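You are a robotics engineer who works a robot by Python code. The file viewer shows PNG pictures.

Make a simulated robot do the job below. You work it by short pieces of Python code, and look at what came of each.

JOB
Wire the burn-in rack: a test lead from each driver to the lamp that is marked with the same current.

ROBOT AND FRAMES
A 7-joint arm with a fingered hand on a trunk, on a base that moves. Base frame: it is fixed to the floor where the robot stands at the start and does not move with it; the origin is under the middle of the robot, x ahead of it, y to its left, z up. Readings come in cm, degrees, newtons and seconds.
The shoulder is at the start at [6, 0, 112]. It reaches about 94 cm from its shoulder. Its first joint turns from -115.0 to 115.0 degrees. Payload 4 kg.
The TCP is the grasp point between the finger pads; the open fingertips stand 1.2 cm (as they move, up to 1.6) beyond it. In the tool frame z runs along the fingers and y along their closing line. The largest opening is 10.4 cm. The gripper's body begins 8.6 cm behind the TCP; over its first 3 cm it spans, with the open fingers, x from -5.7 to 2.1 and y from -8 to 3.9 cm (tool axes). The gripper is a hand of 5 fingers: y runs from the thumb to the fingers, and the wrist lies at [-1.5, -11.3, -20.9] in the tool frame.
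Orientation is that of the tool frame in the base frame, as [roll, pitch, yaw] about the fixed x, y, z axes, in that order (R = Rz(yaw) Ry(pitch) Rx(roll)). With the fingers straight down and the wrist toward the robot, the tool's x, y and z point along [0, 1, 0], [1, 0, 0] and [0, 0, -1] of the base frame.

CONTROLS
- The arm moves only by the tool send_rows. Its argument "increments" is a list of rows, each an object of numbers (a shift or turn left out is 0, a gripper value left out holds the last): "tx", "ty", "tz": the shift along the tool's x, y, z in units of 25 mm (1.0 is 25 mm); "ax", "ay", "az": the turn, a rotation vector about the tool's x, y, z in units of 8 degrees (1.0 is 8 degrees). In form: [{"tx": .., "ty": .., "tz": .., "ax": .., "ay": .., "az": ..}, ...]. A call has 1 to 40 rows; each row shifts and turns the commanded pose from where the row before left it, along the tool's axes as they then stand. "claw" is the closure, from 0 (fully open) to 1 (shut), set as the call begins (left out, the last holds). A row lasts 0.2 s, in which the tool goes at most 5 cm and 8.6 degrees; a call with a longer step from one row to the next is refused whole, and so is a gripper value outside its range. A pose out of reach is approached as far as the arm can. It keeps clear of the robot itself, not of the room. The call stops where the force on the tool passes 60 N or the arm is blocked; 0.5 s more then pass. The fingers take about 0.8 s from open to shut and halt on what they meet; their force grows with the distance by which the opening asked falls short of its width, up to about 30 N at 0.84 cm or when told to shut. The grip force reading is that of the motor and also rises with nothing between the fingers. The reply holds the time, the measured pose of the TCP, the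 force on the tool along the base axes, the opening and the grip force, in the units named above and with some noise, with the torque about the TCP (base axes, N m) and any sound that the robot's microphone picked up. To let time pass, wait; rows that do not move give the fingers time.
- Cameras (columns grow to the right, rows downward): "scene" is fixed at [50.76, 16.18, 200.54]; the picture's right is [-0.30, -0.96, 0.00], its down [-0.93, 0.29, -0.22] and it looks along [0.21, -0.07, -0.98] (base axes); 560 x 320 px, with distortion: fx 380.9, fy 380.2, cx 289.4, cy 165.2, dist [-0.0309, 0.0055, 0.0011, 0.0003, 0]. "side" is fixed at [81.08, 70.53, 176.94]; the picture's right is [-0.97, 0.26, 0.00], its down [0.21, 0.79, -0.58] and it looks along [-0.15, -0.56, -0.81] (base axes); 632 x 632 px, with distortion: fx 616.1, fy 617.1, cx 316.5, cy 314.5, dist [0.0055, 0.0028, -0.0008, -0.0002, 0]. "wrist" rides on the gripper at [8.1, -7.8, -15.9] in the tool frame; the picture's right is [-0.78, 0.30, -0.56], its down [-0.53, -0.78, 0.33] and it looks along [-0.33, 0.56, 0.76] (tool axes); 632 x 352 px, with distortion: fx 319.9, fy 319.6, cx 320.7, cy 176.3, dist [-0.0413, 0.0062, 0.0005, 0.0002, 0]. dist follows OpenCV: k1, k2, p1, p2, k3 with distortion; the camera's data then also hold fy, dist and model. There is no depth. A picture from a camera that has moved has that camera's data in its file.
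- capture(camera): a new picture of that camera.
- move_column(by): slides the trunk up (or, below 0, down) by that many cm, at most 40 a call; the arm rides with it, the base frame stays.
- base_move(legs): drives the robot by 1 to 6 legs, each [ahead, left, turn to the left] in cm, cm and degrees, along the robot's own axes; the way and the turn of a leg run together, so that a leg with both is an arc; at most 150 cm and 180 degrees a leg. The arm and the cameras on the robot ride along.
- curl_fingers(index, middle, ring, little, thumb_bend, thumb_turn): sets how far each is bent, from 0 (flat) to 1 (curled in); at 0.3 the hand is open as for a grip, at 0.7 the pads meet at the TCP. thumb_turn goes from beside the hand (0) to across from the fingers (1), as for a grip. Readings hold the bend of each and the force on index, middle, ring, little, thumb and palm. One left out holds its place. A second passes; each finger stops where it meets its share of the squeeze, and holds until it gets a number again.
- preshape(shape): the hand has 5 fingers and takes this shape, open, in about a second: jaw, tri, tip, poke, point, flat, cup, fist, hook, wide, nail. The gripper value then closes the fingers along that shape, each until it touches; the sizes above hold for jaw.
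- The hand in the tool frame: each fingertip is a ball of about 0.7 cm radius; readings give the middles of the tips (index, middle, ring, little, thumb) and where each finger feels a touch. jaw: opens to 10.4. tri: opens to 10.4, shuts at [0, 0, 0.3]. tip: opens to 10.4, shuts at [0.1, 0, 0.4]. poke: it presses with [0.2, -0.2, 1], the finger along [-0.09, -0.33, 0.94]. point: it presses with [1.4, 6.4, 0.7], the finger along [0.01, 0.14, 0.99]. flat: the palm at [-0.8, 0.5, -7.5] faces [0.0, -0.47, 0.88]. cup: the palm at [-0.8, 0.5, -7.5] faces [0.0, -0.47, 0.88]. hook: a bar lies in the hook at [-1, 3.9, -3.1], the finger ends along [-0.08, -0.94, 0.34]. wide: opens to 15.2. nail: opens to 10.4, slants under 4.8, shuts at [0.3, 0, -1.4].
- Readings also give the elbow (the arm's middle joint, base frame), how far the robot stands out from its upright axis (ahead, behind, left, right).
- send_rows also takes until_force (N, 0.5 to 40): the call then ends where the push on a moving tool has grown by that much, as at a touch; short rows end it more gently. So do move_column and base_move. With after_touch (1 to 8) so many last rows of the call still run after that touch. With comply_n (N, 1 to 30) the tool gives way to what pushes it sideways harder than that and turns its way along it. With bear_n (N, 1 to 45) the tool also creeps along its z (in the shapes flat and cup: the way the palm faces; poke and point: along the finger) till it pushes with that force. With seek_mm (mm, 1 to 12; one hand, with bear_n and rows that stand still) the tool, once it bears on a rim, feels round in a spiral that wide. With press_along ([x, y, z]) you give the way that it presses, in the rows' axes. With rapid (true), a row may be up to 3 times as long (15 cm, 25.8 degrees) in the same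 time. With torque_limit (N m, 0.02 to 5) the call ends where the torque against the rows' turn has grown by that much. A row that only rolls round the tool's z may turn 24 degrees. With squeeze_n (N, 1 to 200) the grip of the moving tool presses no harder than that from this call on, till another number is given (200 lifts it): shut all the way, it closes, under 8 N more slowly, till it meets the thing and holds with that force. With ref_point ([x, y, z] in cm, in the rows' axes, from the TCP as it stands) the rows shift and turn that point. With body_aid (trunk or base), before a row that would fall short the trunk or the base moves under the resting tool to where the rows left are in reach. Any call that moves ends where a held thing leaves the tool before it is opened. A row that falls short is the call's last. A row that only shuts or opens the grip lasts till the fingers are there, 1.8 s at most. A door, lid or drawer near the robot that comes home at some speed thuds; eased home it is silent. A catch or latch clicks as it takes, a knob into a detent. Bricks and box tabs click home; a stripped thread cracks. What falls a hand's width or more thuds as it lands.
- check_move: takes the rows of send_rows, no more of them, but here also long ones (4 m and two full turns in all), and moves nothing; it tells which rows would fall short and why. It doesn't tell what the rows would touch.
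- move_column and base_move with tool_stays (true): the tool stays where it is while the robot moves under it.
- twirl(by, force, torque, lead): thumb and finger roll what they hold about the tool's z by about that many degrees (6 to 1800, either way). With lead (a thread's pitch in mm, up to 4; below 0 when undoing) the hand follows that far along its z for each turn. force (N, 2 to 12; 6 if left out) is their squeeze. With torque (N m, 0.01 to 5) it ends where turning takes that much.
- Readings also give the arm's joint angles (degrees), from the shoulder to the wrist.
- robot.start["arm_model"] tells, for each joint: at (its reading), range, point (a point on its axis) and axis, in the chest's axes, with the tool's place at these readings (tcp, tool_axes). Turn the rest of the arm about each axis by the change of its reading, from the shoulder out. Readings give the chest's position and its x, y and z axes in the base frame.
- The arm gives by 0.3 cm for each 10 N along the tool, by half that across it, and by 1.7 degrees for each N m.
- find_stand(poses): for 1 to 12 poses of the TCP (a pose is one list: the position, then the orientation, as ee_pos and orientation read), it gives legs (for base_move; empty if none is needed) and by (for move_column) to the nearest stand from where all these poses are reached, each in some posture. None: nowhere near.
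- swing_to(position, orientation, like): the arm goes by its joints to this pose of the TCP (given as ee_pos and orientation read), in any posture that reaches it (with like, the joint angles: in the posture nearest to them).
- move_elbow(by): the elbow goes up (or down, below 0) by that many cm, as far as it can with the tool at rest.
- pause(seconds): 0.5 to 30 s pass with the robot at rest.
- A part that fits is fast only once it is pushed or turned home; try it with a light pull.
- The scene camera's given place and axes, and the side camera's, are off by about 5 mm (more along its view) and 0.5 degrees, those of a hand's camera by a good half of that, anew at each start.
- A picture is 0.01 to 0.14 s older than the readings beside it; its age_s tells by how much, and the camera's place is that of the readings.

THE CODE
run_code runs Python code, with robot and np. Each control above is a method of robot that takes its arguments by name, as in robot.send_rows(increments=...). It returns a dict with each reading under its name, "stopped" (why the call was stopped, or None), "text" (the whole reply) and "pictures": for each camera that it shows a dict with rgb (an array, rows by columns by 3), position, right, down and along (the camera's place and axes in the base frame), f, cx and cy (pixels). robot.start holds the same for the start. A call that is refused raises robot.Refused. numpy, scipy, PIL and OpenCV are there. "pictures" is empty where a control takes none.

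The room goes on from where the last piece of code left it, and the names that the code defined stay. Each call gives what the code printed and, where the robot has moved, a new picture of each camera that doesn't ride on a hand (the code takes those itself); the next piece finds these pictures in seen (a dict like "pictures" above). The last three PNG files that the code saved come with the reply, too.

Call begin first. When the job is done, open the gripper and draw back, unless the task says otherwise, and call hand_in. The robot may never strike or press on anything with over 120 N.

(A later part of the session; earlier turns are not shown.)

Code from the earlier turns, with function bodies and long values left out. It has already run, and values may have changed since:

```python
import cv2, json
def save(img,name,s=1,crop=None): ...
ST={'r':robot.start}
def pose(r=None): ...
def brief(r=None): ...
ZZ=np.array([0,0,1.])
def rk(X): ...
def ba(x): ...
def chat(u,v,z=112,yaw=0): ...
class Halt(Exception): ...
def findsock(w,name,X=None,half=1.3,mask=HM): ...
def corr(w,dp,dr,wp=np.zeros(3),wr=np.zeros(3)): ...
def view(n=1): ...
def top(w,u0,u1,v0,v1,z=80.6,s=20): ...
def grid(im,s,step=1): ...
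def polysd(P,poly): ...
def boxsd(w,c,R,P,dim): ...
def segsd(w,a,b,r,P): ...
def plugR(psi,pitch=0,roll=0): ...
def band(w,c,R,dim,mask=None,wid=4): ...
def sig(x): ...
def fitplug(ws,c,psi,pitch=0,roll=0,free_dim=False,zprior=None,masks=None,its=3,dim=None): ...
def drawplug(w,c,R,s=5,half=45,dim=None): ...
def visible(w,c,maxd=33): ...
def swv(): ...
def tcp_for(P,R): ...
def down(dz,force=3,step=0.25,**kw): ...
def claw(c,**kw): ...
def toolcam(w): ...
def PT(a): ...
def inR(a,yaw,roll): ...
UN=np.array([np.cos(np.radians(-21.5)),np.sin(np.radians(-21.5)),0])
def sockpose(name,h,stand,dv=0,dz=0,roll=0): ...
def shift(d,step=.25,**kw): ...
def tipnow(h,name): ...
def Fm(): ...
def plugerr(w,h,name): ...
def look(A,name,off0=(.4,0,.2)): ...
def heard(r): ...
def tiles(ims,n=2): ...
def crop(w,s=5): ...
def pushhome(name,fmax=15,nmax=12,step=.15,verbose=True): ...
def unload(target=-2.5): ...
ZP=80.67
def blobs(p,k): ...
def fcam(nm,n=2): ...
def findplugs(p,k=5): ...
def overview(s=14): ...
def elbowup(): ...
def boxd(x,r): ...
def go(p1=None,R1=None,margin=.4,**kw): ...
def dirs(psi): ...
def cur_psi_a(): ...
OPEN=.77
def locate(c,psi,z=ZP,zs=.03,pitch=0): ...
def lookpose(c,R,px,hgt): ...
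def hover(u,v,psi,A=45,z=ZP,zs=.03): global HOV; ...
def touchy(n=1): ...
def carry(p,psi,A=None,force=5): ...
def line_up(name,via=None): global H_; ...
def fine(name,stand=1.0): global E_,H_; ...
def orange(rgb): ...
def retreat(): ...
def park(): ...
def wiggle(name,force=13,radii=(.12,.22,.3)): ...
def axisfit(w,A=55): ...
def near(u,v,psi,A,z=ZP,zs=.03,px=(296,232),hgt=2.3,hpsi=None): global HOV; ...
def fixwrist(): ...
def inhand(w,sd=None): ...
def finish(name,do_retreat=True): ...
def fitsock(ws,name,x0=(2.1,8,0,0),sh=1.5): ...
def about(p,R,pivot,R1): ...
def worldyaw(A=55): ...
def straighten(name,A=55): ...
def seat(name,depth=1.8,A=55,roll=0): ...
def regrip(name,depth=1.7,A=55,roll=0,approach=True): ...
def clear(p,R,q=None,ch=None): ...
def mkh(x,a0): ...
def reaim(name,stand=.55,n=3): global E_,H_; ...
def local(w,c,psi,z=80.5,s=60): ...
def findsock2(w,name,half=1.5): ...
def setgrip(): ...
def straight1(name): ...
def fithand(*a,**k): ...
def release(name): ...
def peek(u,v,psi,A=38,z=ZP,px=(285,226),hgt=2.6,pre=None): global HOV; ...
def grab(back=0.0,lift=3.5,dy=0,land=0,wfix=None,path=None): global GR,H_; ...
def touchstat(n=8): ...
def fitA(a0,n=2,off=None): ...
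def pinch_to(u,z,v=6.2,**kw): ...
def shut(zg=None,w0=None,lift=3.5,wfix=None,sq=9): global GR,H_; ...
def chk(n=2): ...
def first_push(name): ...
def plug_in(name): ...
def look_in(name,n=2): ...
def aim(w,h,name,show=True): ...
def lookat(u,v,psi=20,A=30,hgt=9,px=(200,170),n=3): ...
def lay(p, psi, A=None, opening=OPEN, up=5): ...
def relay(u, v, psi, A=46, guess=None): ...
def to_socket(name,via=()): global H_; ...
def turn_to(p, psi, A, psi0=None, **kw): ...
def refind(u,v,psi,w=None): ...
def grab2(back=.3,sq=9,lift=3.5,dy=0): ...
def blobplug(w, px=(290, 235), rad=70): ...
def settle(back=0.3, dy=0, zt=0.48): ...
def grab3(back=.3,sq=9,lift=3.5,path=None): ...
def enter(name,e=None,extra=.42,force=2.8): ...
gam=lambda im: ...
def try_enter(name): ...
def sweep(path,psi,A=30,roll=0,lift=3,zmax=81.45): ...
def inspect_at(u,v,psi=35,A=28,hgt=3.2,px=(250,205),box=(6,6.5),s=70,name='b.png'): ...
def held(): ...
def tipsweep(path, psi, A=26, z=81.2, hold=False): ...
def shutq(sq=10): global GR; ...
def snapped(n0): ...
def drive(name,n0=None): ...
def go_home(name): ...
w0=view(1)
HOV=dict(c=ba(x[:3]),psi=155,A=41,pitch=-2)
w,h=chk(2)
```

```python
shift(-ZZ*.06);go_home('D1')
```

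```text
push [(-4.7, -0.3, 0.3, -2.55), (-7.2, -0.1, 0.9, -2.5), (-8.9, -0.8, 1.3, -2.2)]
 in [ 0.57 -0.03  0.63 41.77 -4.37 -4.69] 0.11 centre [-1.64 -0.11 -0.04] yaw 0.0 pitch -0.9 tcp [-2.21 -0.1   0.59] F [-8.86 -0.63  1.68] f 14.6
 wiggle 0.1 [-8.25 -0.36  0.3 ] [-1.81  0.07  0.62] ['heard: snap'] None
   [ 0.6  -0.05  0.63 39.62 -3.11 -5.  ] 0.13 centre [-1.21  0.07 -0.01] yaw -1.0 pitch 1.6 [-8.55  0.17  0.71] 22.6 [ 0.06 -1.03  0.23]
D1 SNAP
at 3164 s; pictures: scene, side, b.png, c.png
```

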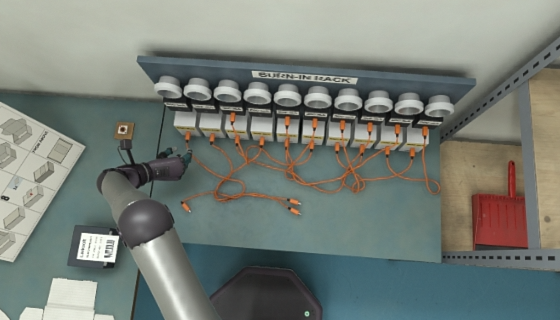

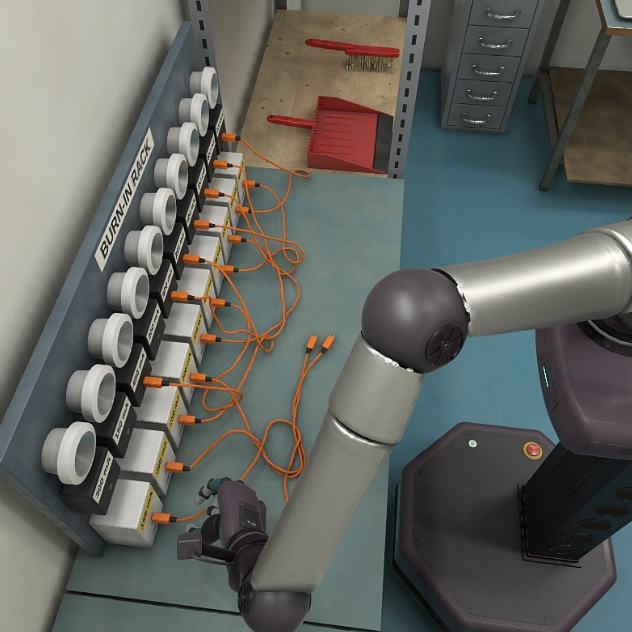

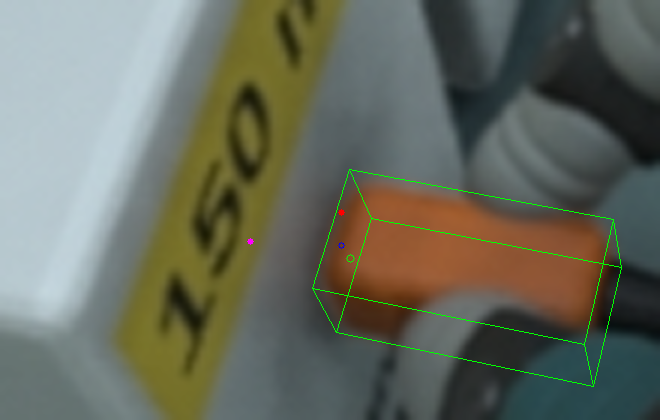

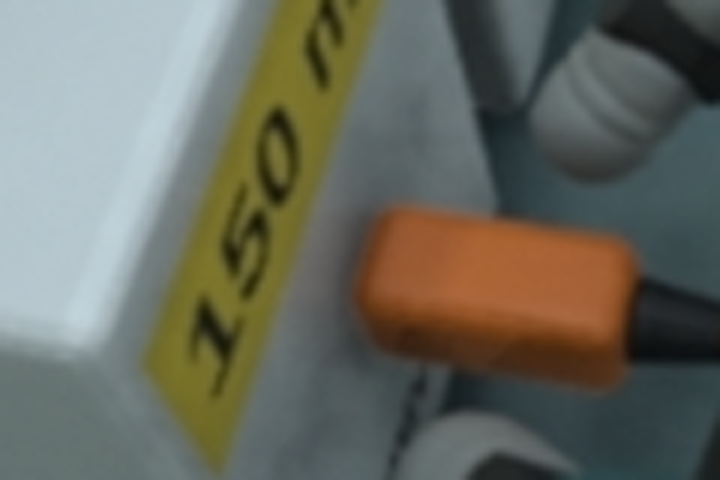

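```python
go(ba([62,66,94]),fix=False,quiet=True,until_force=5)
turn_to(ba([54,52,92]),60,28);elbowup();claw(OPEN)
w=inspect_at(59,58,psi=65,A=28,hgt=5.5,px=(230,180),box=(9,14),s=42,name='a.png');save(w,'w.png',2)
w2=inspect_at(57,43,psi=65,A=28,hgt=4.5,px=(250,160),box=(6,12),s=55,name='b.png');overview()
```

```text
0:(76.9,69.1,-2) 1:(53.2,68.7,-134) 2:(76.8,60.9,-6) 3:(76.8,52.4,-2) 4:(76.8,44.2,-9) 5:(76.9,35.9,-5) 6:(57.6,34.6,-103) 7:(54.6,34.2,-113) 8:(77.0,27.7,-9) 9:(77.0,19.2,-13) 10:(76.8,11.0,-10)
at 3183 s; pictures: scene, side, w.png, b.png, ov.png
```

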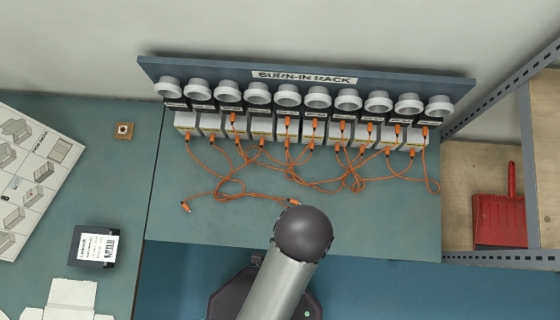

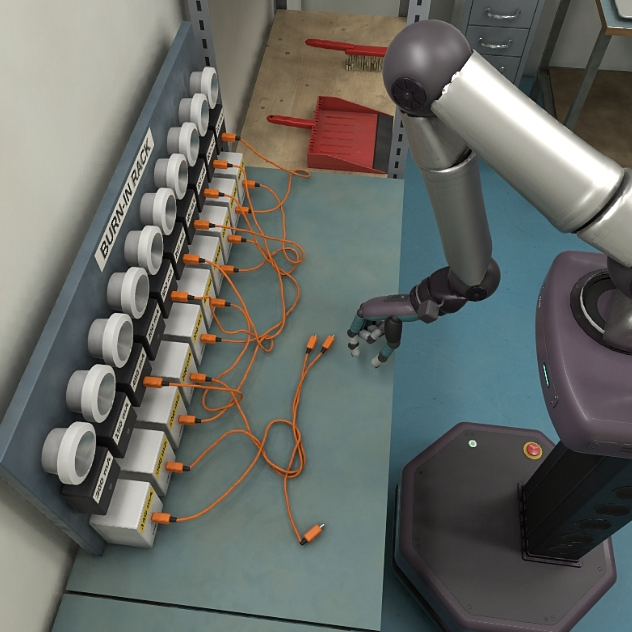

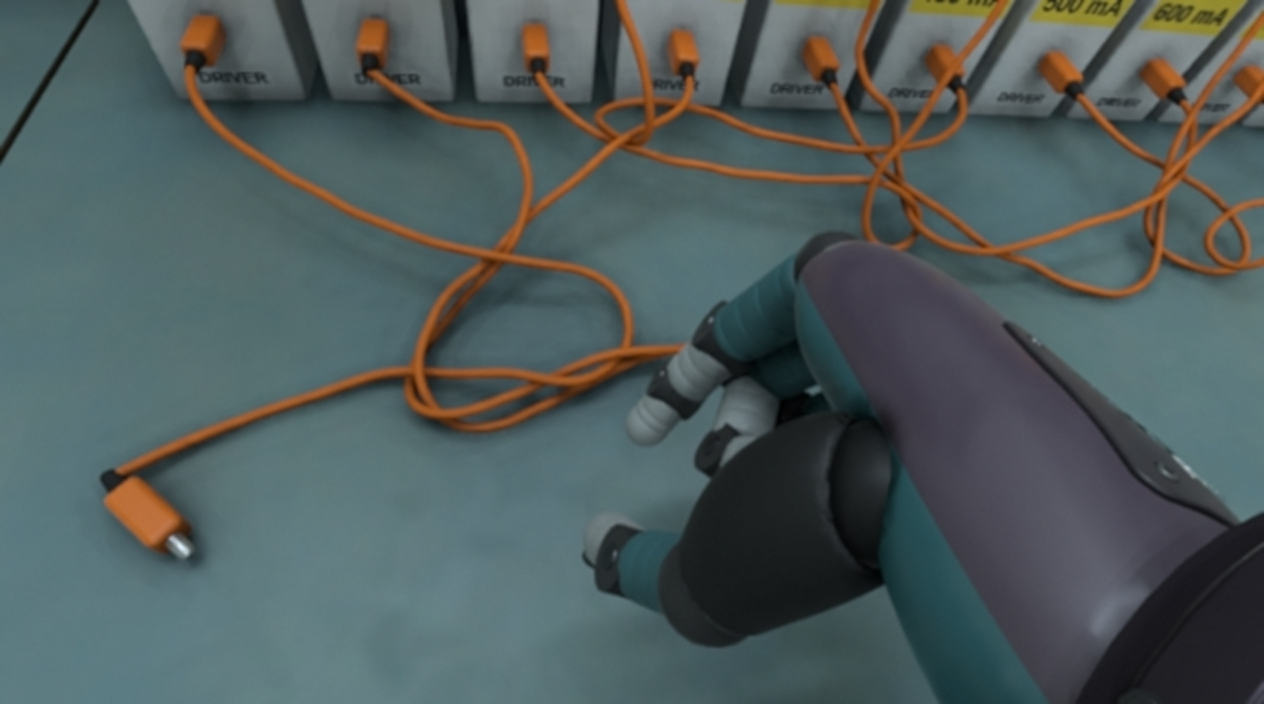

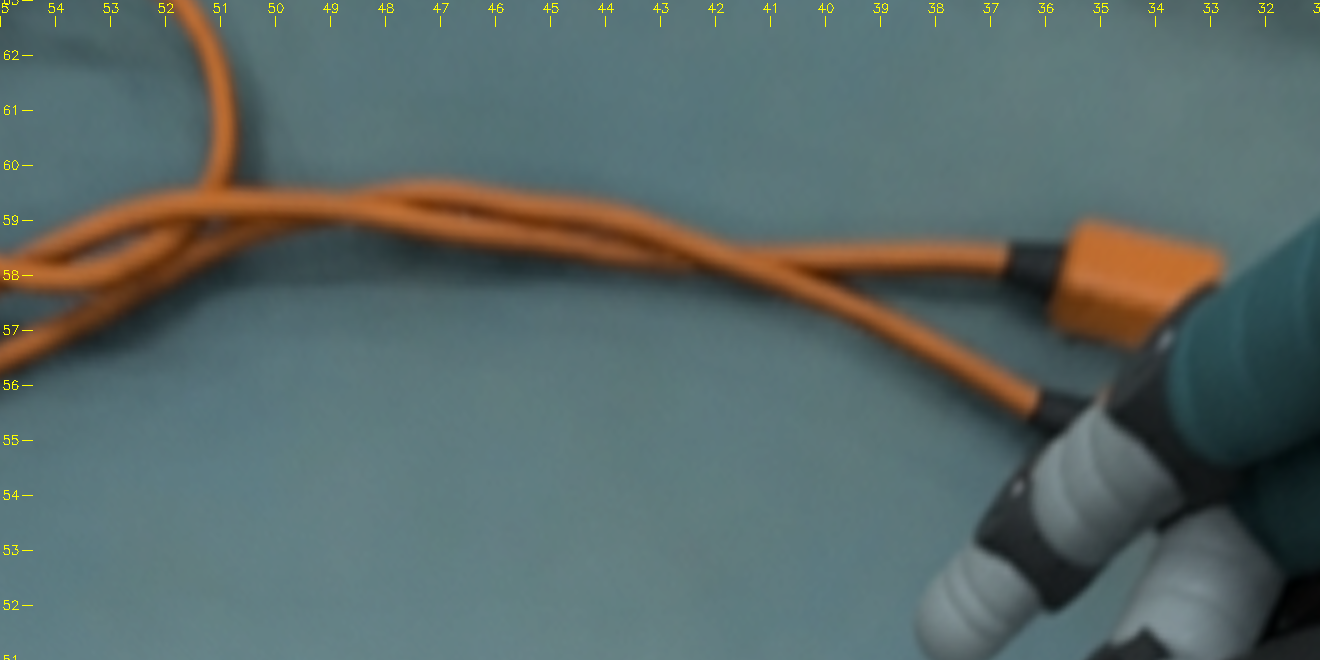

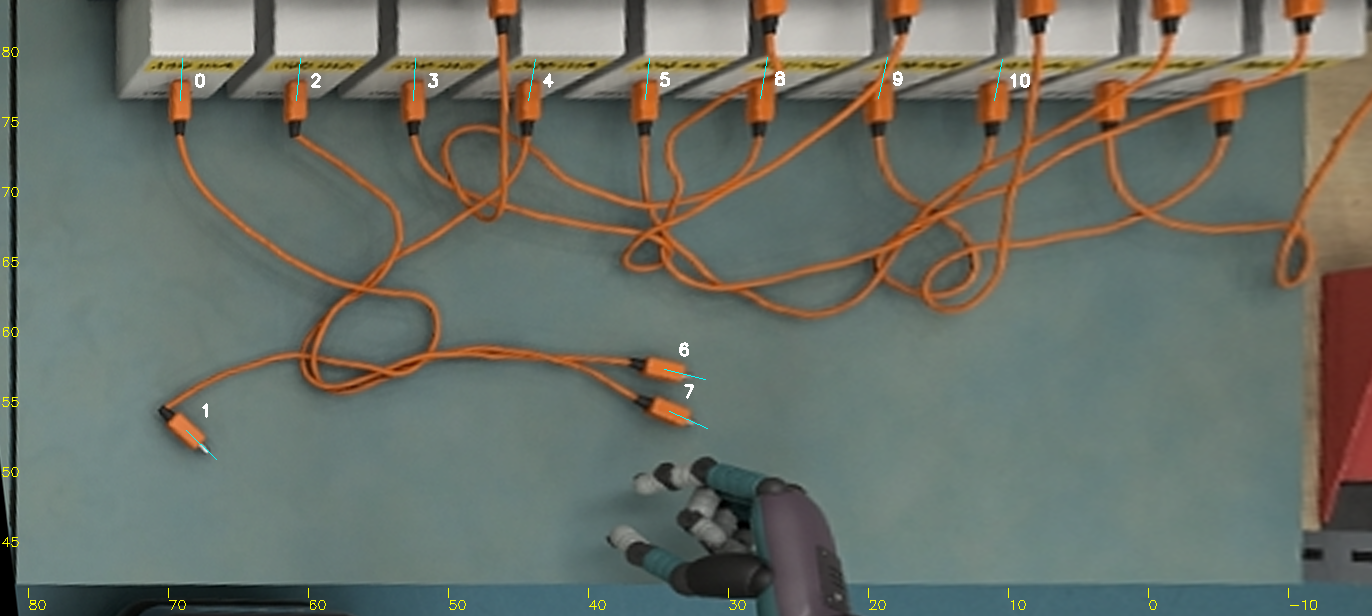

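```python
go(pose()[0]+ZZ*5+UN*3,fix=False,quiet=True)
turn_to(ba([54,38,91]),0,36);elbowup()
turn_to(ba([54,38,90]),-70,36);elbowup()
x=peek(54.6,34.2,-112,A=37,pre=[54,37,88])
```

```text
peek [  54.8    34.26   80.66 -113.23   -1.69   -4.38] 0.14 [556] t3200 p[66.27, 12.96, 83.63] o[-179.7, -36.8, -133.6] F[0.2, -0.36, 0.04] gap2.45 gf0.1 q[7, 83, 16, 58, 154, -92, 49] stop:None 17 (np.float64(3.025962216062501), 'lamps', 2)
at 3200 s; pictures: scene, side, a.png, w.png
```

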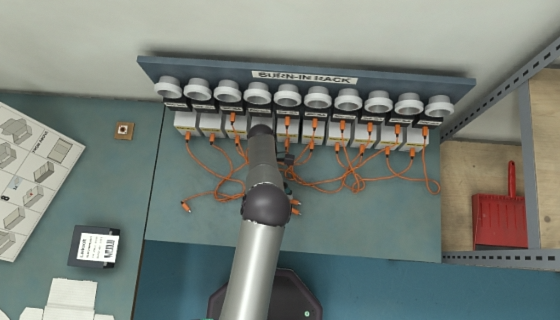

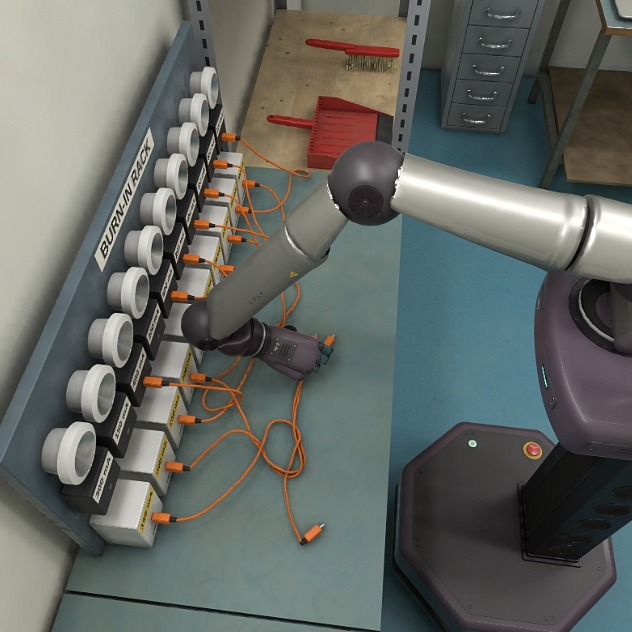

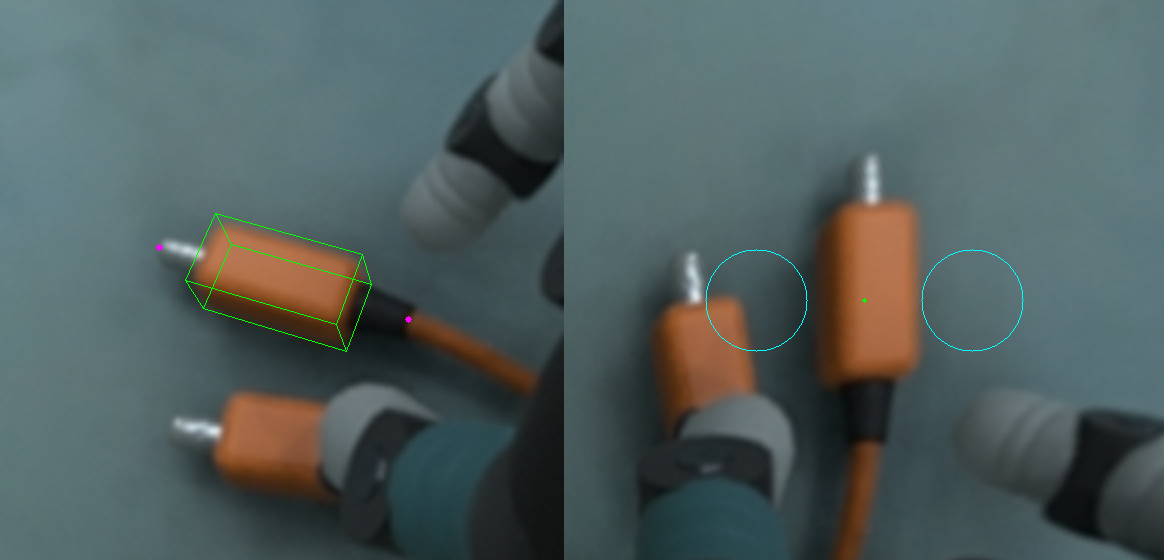

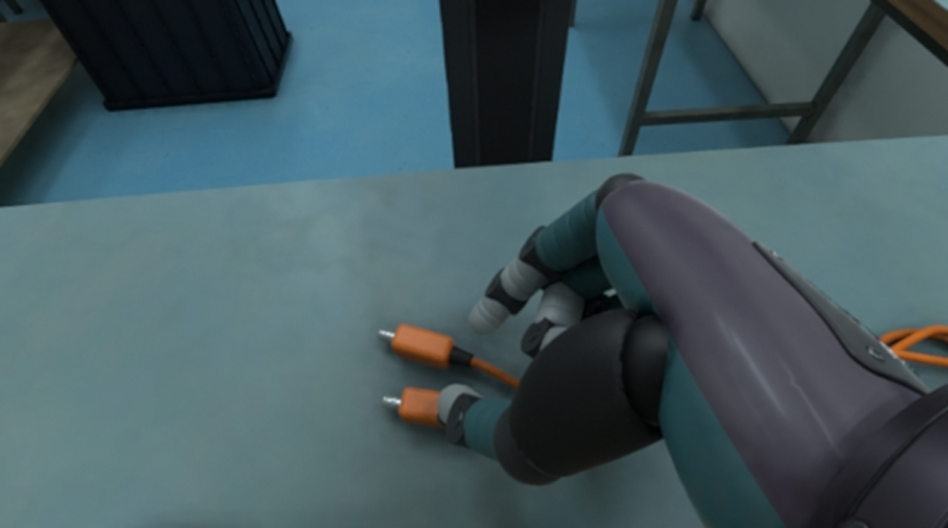

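```python
HOV['A']=40
grab(path=[(1.3,.35),(.3,.25),(-.5,.15)]);print(brief(),clear(*pose()))
w0=settle(.5);shut(w0=w0,sq=13,lift=3.5);save(view(1),'w.png',1.5)
```

```text
down z 81.2 [0.1, 0.0, 0.0, 0.0, 0.2, 0.0] None
 at [54.91 34.94 81.27] [0.1, 0.0, 0.1, 0.1, 3.7, 0.1]
t3209 p[63.91, 12.27, 81.27] o[179.6, -40.0, -134.6] F[0.35, -0.55, 3.37] gap2.33 gf0.0 q[11, 87, 22, 58, 146, -93, 55] stop:None (np.float64(2.5975750691462167), 'table', 8)
  bottom z 81.24 [  55.98   34.94   80.67 -206.61   25.89 -176.93] 1.96 err -1.13 -1.02 [0.0, 0.0, 0.1, 0.0, 3.4, 0.0]
Traceback (most recent call last):
  File "code235", line 3, in <module>
    w0=settle(.5);shut(w0=w0,sq=13,lift=3.5);save(view(1),'w.png',1.5)
  File "code157", line 11, in settle
    if e>.22 or abs(ed)>2 or abs(ey)>1.2: save(w,'w.png',2);raise Halt('plug not seen well at the bottom')
                                                            ^^^^^^^^^^^^^^^^^^^^^^^^^^^^^^^^^^^^^^^^^^^^^^
Halt: plug not seen well at the bottom
at 3210 s; pictures: scene, side, w.png
```

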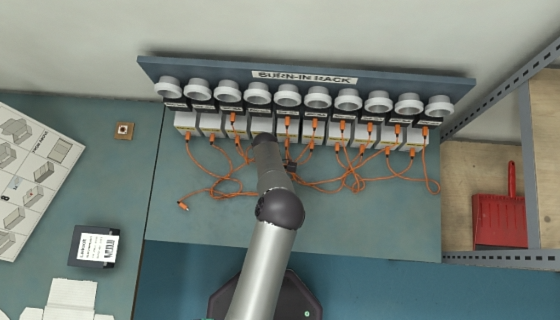

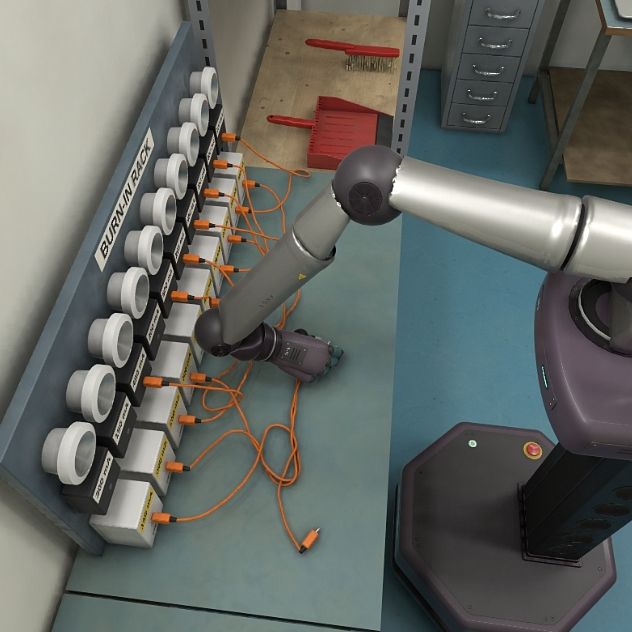

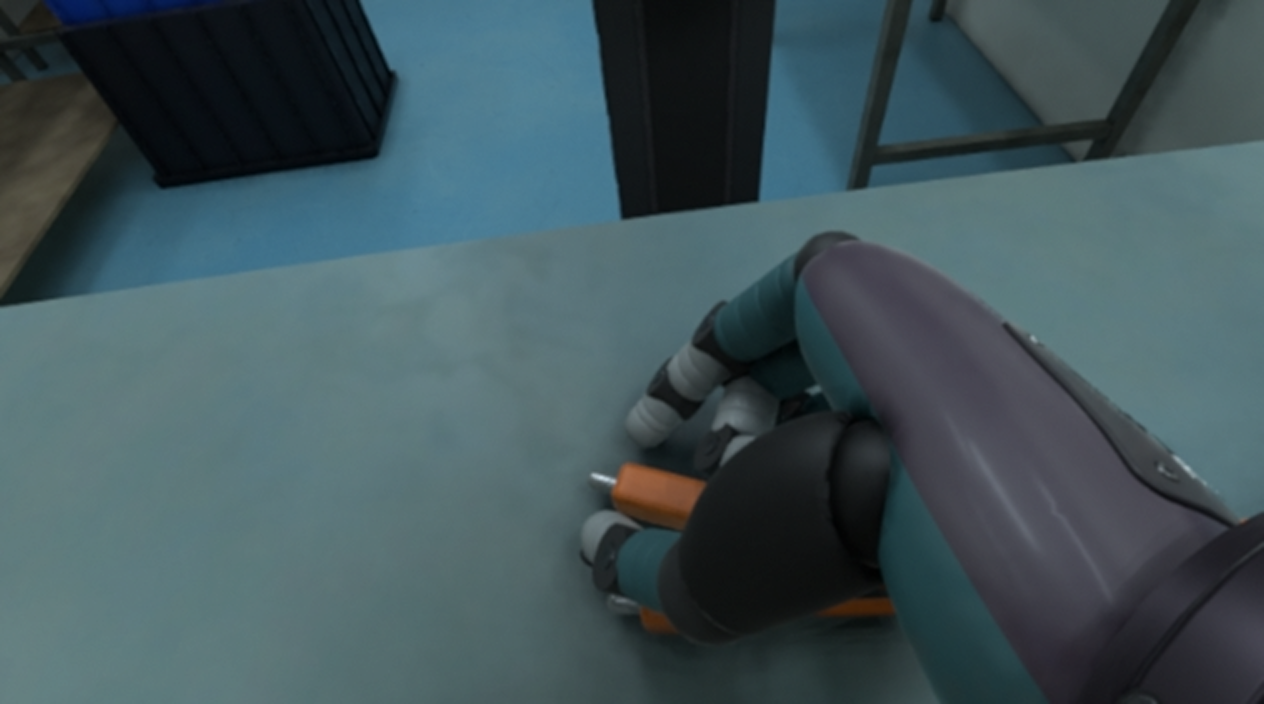

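```python
d,y=dirs(HOV['psi'])
shift(ZZ*.12);shift(-y*.9,step=.3,until_force=4);w1=view(1)
shift(-d*1.3,step=.3,until_force=4);w2=view(1);shift(y*.5,step=.3);w3=view(2)
print(rk(pose()[0]),ST['r']['finger forces'],blobplug(w3),clear(*pose()))
save(np.hstack([cv2.resize(x['rgb'][170:340,240:410],(600,600),interpolation=cv2.INTER_CUBIC) for x in (w1,w2,w3)]),'b.png')
```

```text
[55.83 35.95 81.27] [0.0, 0.0, 0.0, 0.0, 0.0, 0.0] (np.float64(56.09728435611235), np.float64(36.569149895908026), np.float64(-114.4955487204813)) (np.float64(2.581584638199516), 'table', 8)
at 3216 s; pictures: scene, side, b.png
```

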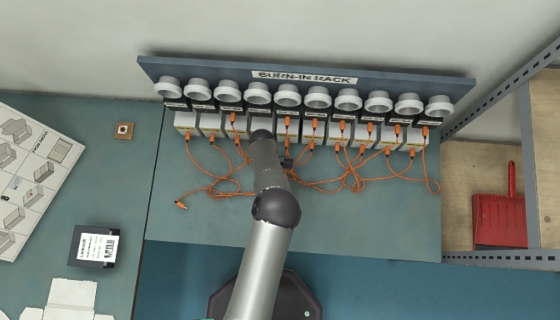

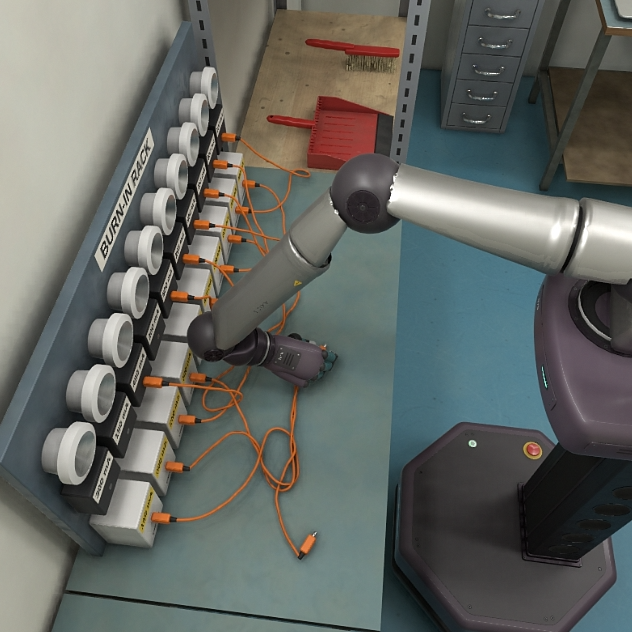

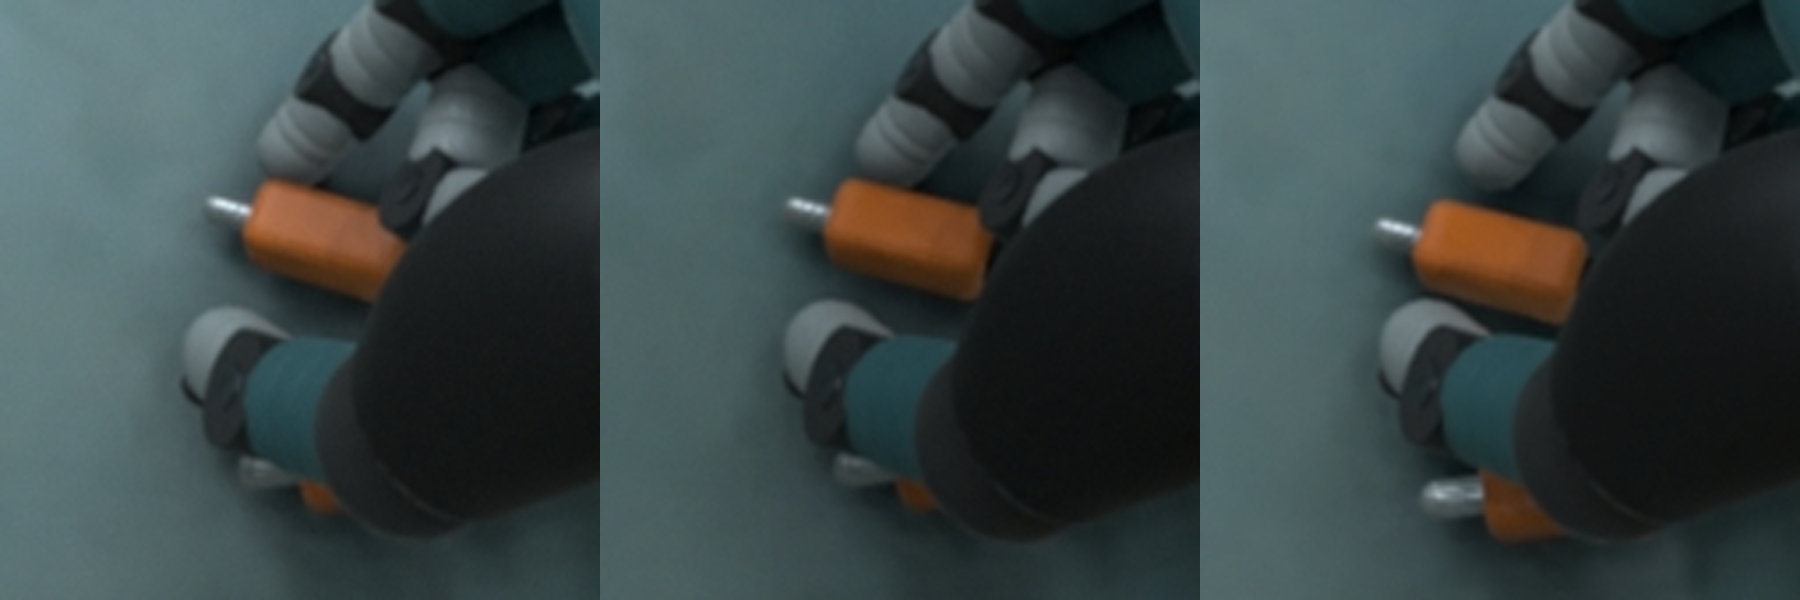

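```python
shift(y*.2,step=.3);shift(-d*.7,step=.25,until_force=4);w1=view(1)
shift(-d*.6,step=.25,until_force=4);w2=view(2)
print(rk(pose()[0]),ST['r']['finger forces'],blobplug(w2),clear(*pose()),brief())
save(np.hstack([cv2.resize(x['rgb'][170:340,240:410],(600,600),interpolation=cv2.INTER_CUBIC) for x in (w1,w2)]),'b.png')
```

```text
[55.99 37.4  81.32] [0.0, 0.0, 0.0, 0.1, 0.8, 0.1] (np.float64(56.16438328135906), np.float64(36.49275643132815), np.float64(-115.22648828229468)) (np.float64(2.631584638199513), 'table', 8) t3220 p[65.82, 14.16, 81.32] o[179.7, -40.1, -134.6] F[0.0, -0.11, 1.18] gap2.52 gf0.1 q[8, 89, 23, 54, 146, -95, 55] stop:None
at 3220 s; pictures: scene, side, b.png
```

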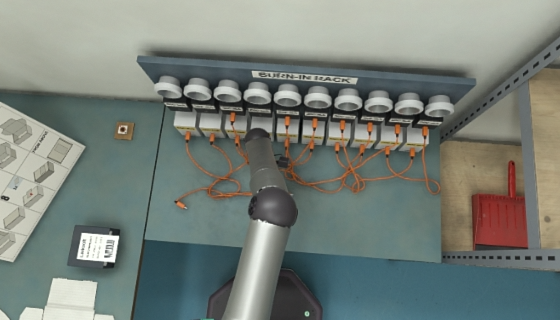

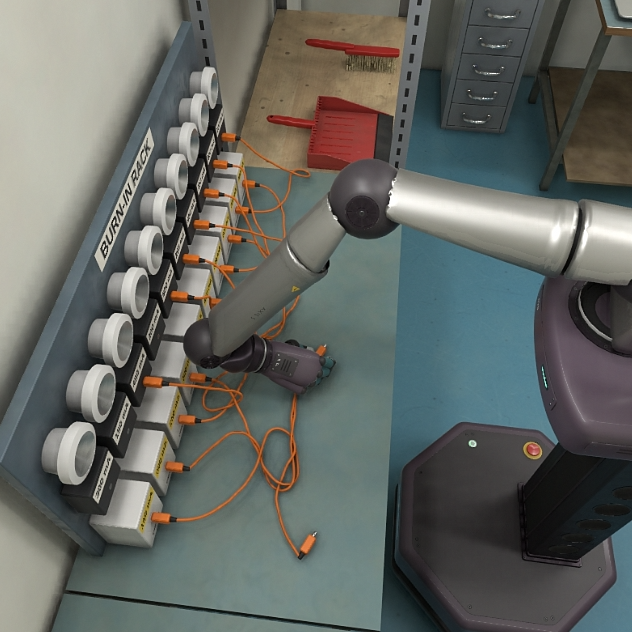

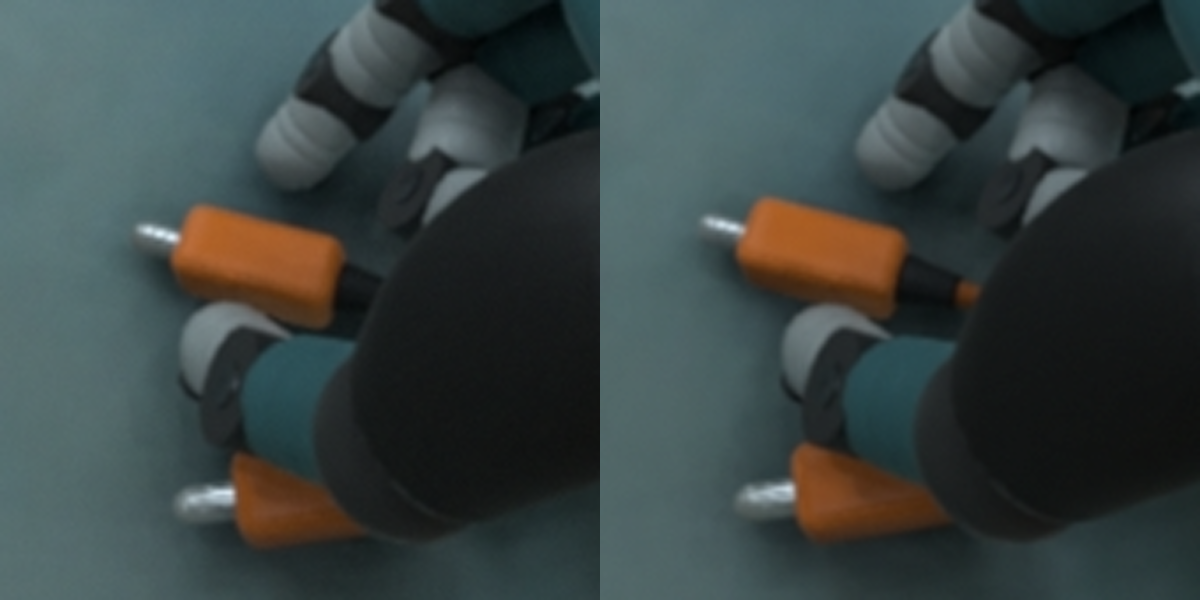

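```python
HOV['c']=ba([56.16,36.5,ZP])
w0=settle(.5);shut(w0=w0,sq=13,lift=3.5);save(view(1),'w.png',1.5)
```

```text
bottom z 81.35 [  56.22   36.55   80.66 -114.75   -3.09   -5.88] 0.11 err -0.04 -0.55 [0.0, 0.0, 0.1, 0.0, 1.8, 0.0]
  bottom z 81.16 [  56.08   36.54   80.65 -114.44   -2.56   -5.42] 0.15 err -0.03 0.15 [0.0, 0.0, 0.0, 0.0, 1.9, 0.0]
 shut 0.97 5.8 [5.8, 0.1, 0.0, 0.1, 6.9, 0.1] [[0.09, 0.55, 0.39], None, None, None, [-0.03, -0.94, 0.37]]
 held [ 0.83 -0.15  0.56 40.34 -1.6  -4.71] 0.09 w0 0.54 gf 5.8 gap 0.81 F [ 0.07  0.14 -0.39] [0.05, 1.13, 0.44] [0.0, -1.28, 0.27]
at 3228 s; pictures: scene, side, b.png, w.png
```

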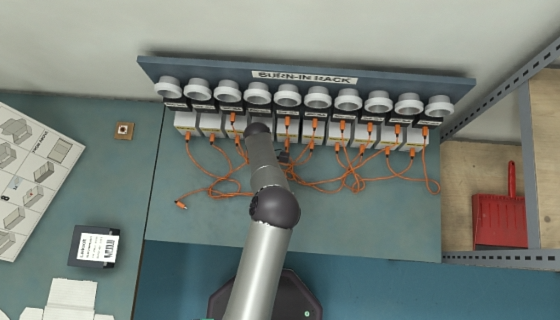

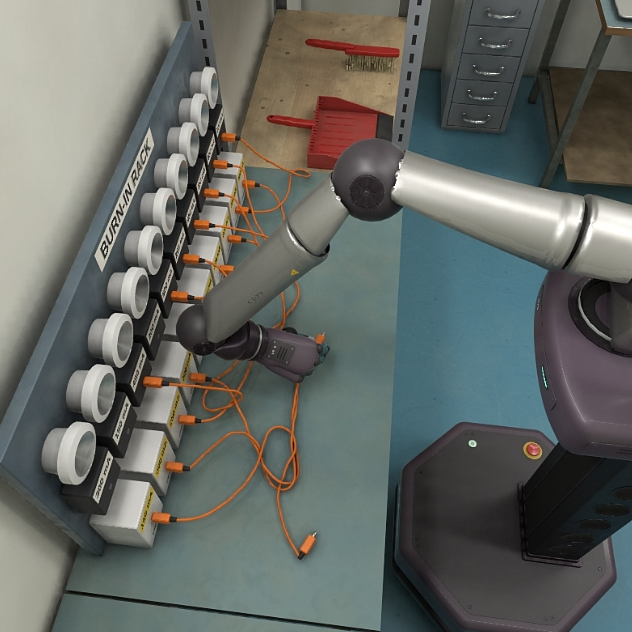

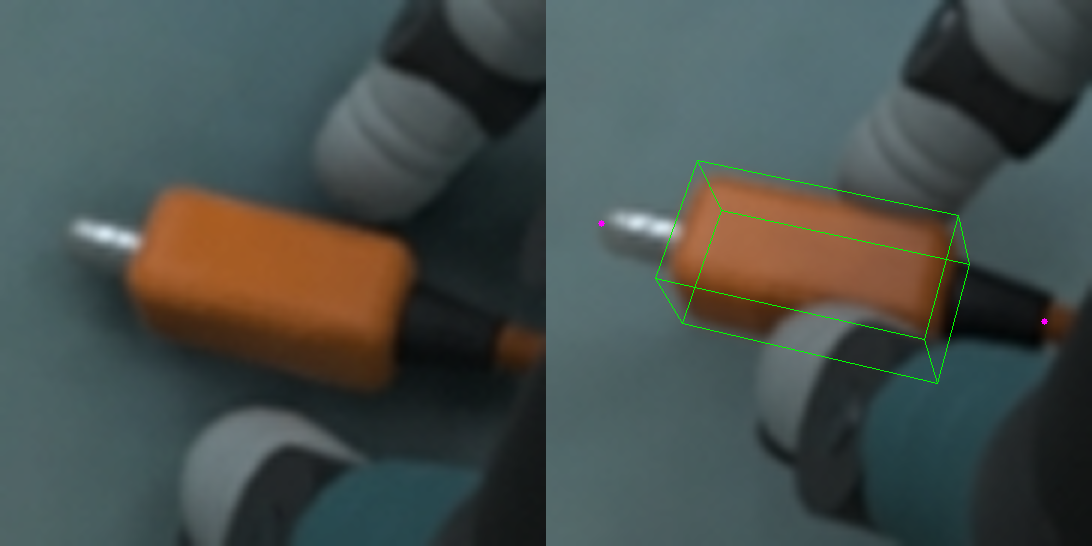

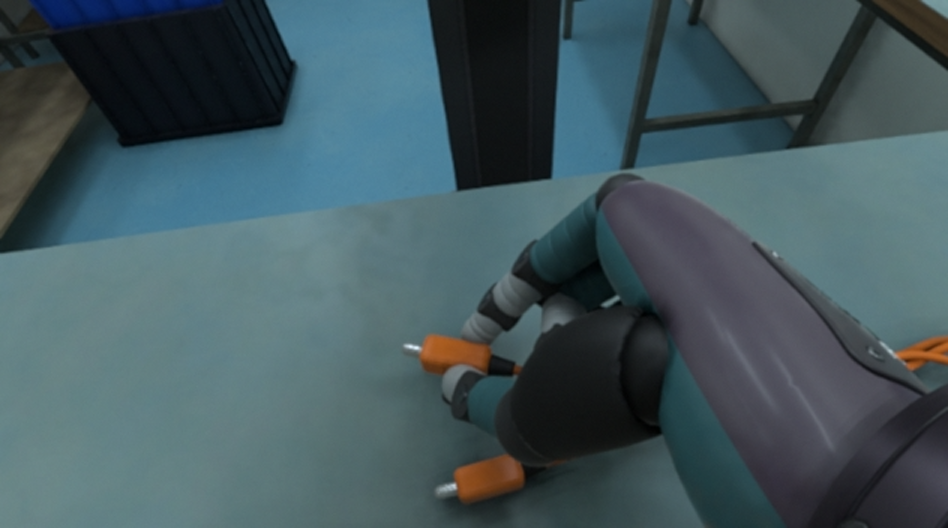

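```python
GR['A']=40
carry(ba([56.5,38,86.5]),-75);chk(1)
carry(ba([62.5,41,88]),-35);chk(1)
carry(ba([63.5,50,92]),5);w,h=chk(1)
carry(ba([64,60,94]),30);w,h=chk(2);save(w,'w.png',1.5);overview()
```

```text
chk [56.7 37.8 86.6] [ 0.97 -0.13  0.58 37.8   0.08 -0.15] 0.08 F [-0.15  0.2  -0.09] f 5.4 0.72 [0.19, 1.0, 0.39] [0.19, -1.31, 0.25]
  chk [62.4 41.  88.2] [ 1.02 -0.15  0.56 17.76 -9.04  2.6 ] 0.18 F [ 0.18  0.01 -0.37] f 5.5 0.72 [0.29, 1.11, 0.43] [0.19, -1.31, 0.25]
  chk [63.4 50.1 91.9] [ 1.05 -0.06  0.48 23.99  0.65  7.23] 0.23 F [ 0.15 -0.09 -0.3 ] f 5.8 0.86 [0.09, 1.14, 0.35] [0.19, -1.31, 0.25]
  chk [64.2 59.9 93.8] [ 1.03 -0.1   0.5  19.33 -0.78  3.23] 0.09 F [ 0.11  0.1  -0.03] f 5.2 0.94 [0.13, 0.96, 0.43] [0.06, -1.31, 0.36]
0:(54.3,71.7,-114) 1:(76.8,69.1,-4) 2:(76.8,60.8,-5) 3:(67.6,55.0,9) 4:(76.8,52.5,-3) 5:(76.8,44.2,-9) 6:(59.5,38.4,-80) 7:(76.8,35.9,-7) 8:(76.9,27.6,-7) 9:(77.0,19.3,-14) 10:(76.8,11.0,-10)
at 3247 s; pictures: scene, side, w.png, ov.png
```

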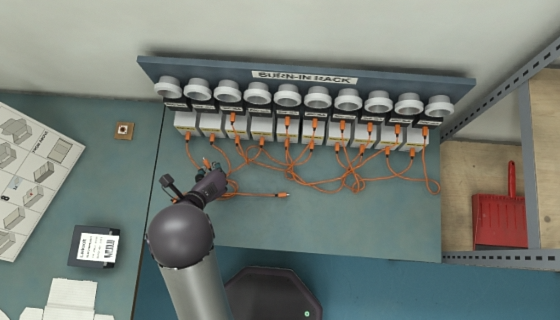

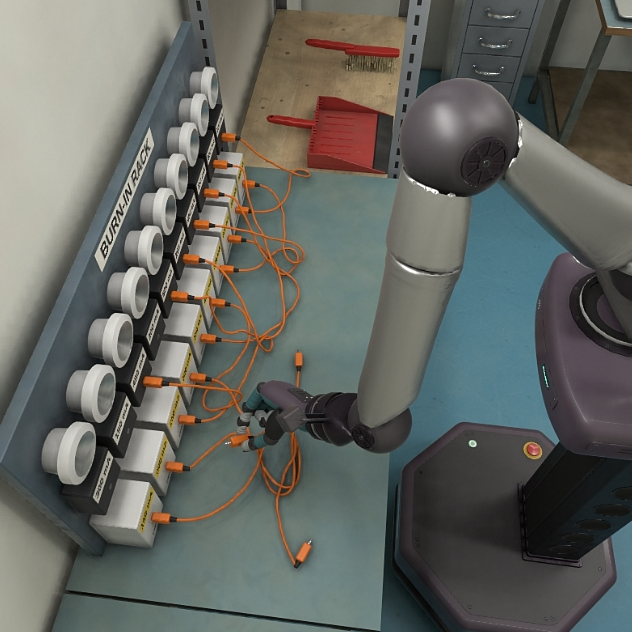

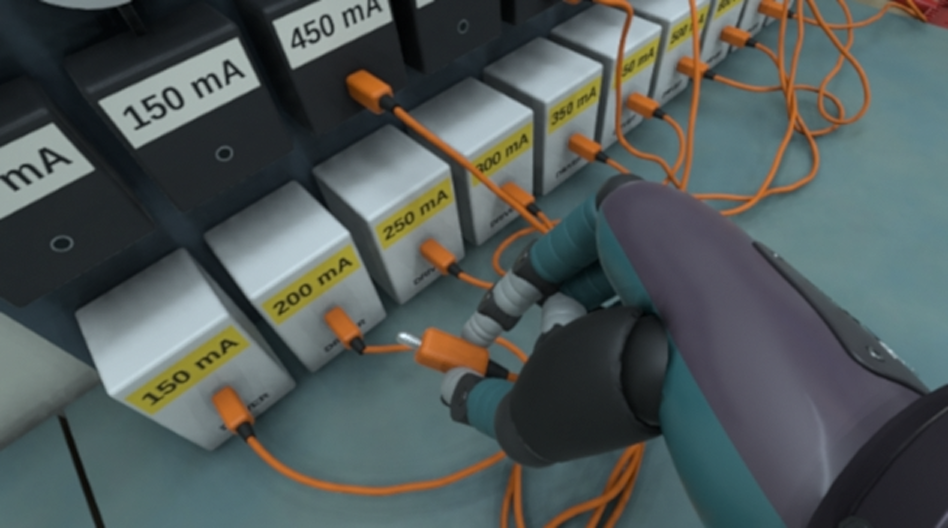

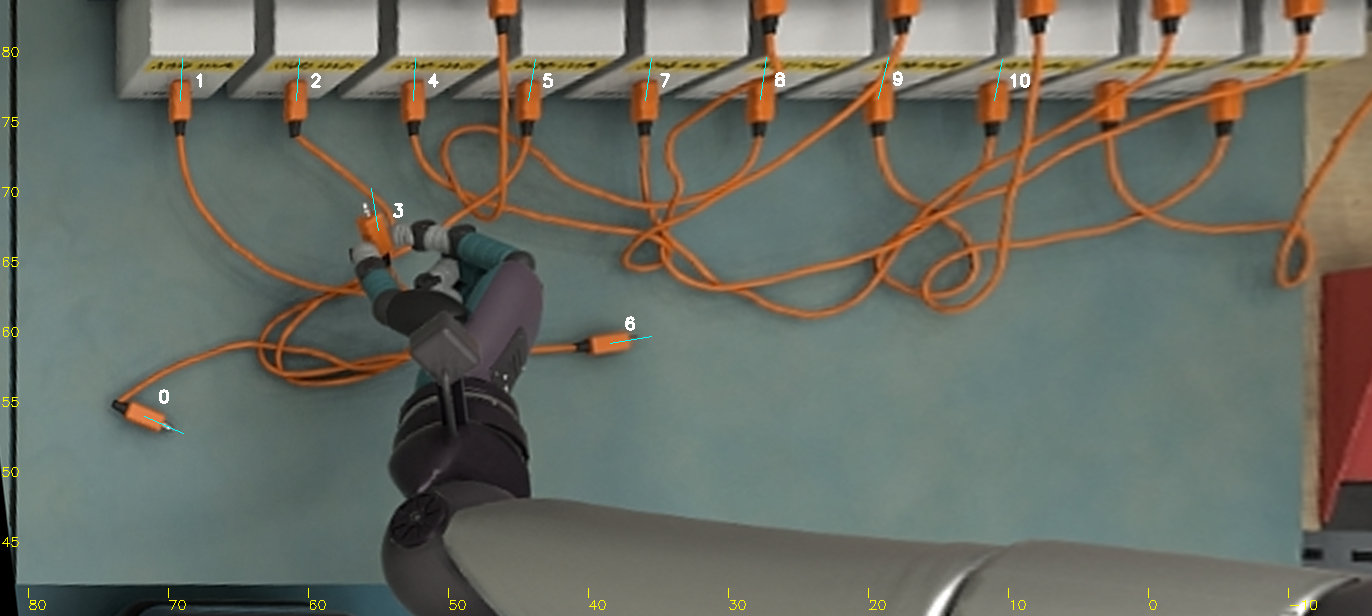

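```python
GR['A']=32
carry(ba([64.5,66,88]),55);w,h=chk(1)
carry(ba([65.5,72,84]),65);w,h=chk(1);save(w,'w.png',1.5)
```

```text
chk [64.4 65.9 88.2] [ 0.97 -0.13  0.54 17.24  0.24  1.58] 0.12 F [ 0.37 -0.47 -0.11] f 5.2 0.87 [0.13, 0.96, 0.43] [0.09, -1.31, 0.24]
  chk [65.6 72.1 83.8] [ 0.93 -0.16  0.54 19.87 -0.96  1.21] 0.08 F [ 0.01 -0.56 -0.26] f 5.2 0.87 [0.13, 0.96, 0.43] [0.09, -1.31, 0.24]
at 3256 s; pictures: scene, side, w.png
```

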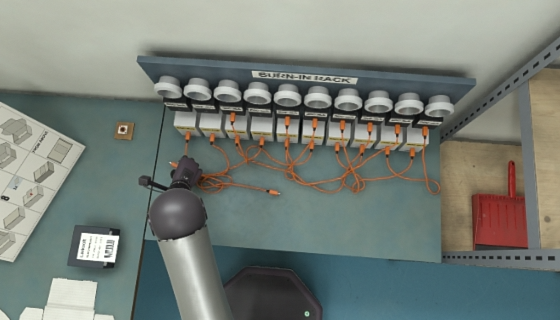

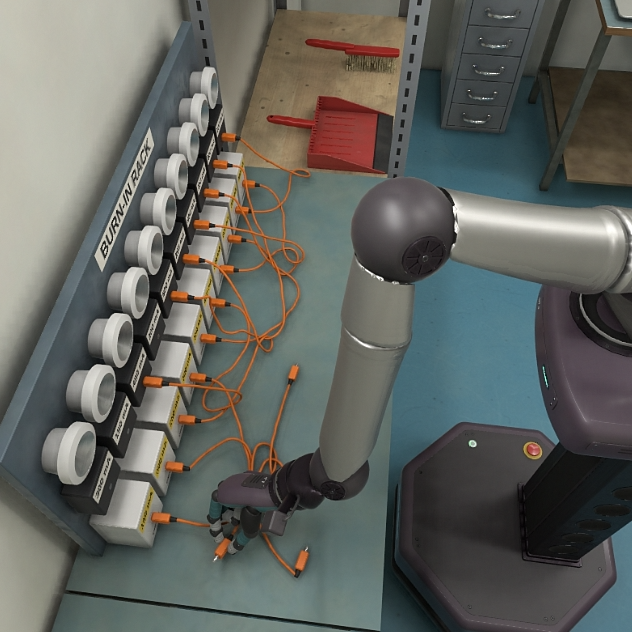

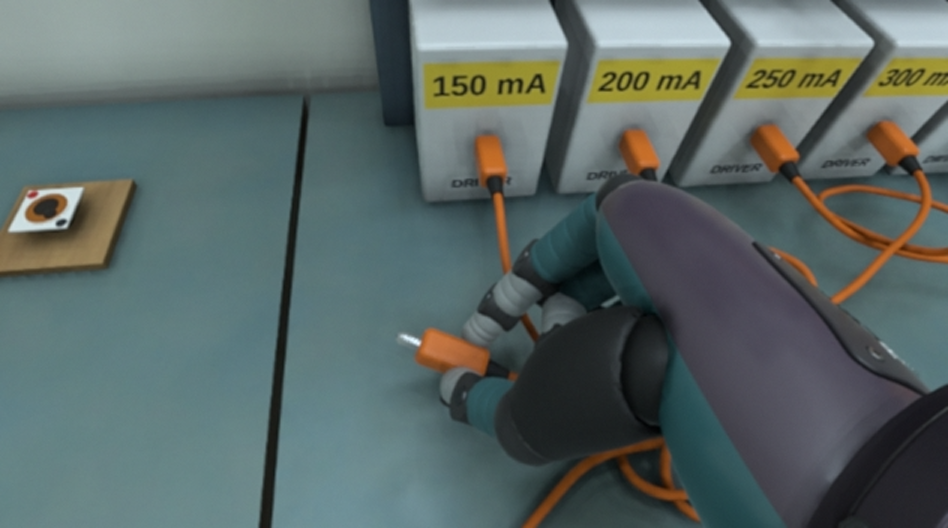

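```python
GR['A']=24
carry(ba([66,76,83.3]),72);chk(1)
lay((66,75.5),72,up=2.2)
w=view(2);b=blobplug(w);print(b);x=refind(b[0],b[1],b[2],w);save(w,'w.png',1.5);save(drawplug(w,ba(x[:3]),plugR(*x[3:6]),s=4,half=70),'a.png');overview()
```

```text
chk [66.  75.9 83.4] [ 0.83 -0.2   0.56 20.3  -0.6   1.32] 0.08 F [ 0.4  -0.96  0.32] f 5.2 0.87 [0.13, 0.96, 0.43] [0.09, -1.31, 0.24]
 lay z 81.35 touch [0.37 0.15 1.9 ]
(np.float64(66.16769759001753), np.float64(76.24085178910698), np.float64(89.88645026157943))
 lies [66.06 76.18 80.67 81.22  0.78 -2.16] 0.1 [408]
0:(66.1,76.2,80) 1:(54.9,73.4,-116) 2:(76.8,69.1,-4) 3:(76.8,60.8,-5) 4:(76.8,52.4,-2) 5:(73.1,44.9,175) 6:(76.9,44.5,10) 7:(60.9,43.5,-115) 8:(76.8,35.9,-7) 9:(76.8,11.0,-10)
at 3266 s; pictures: scene, side, w.png, a.png, ov.png
```

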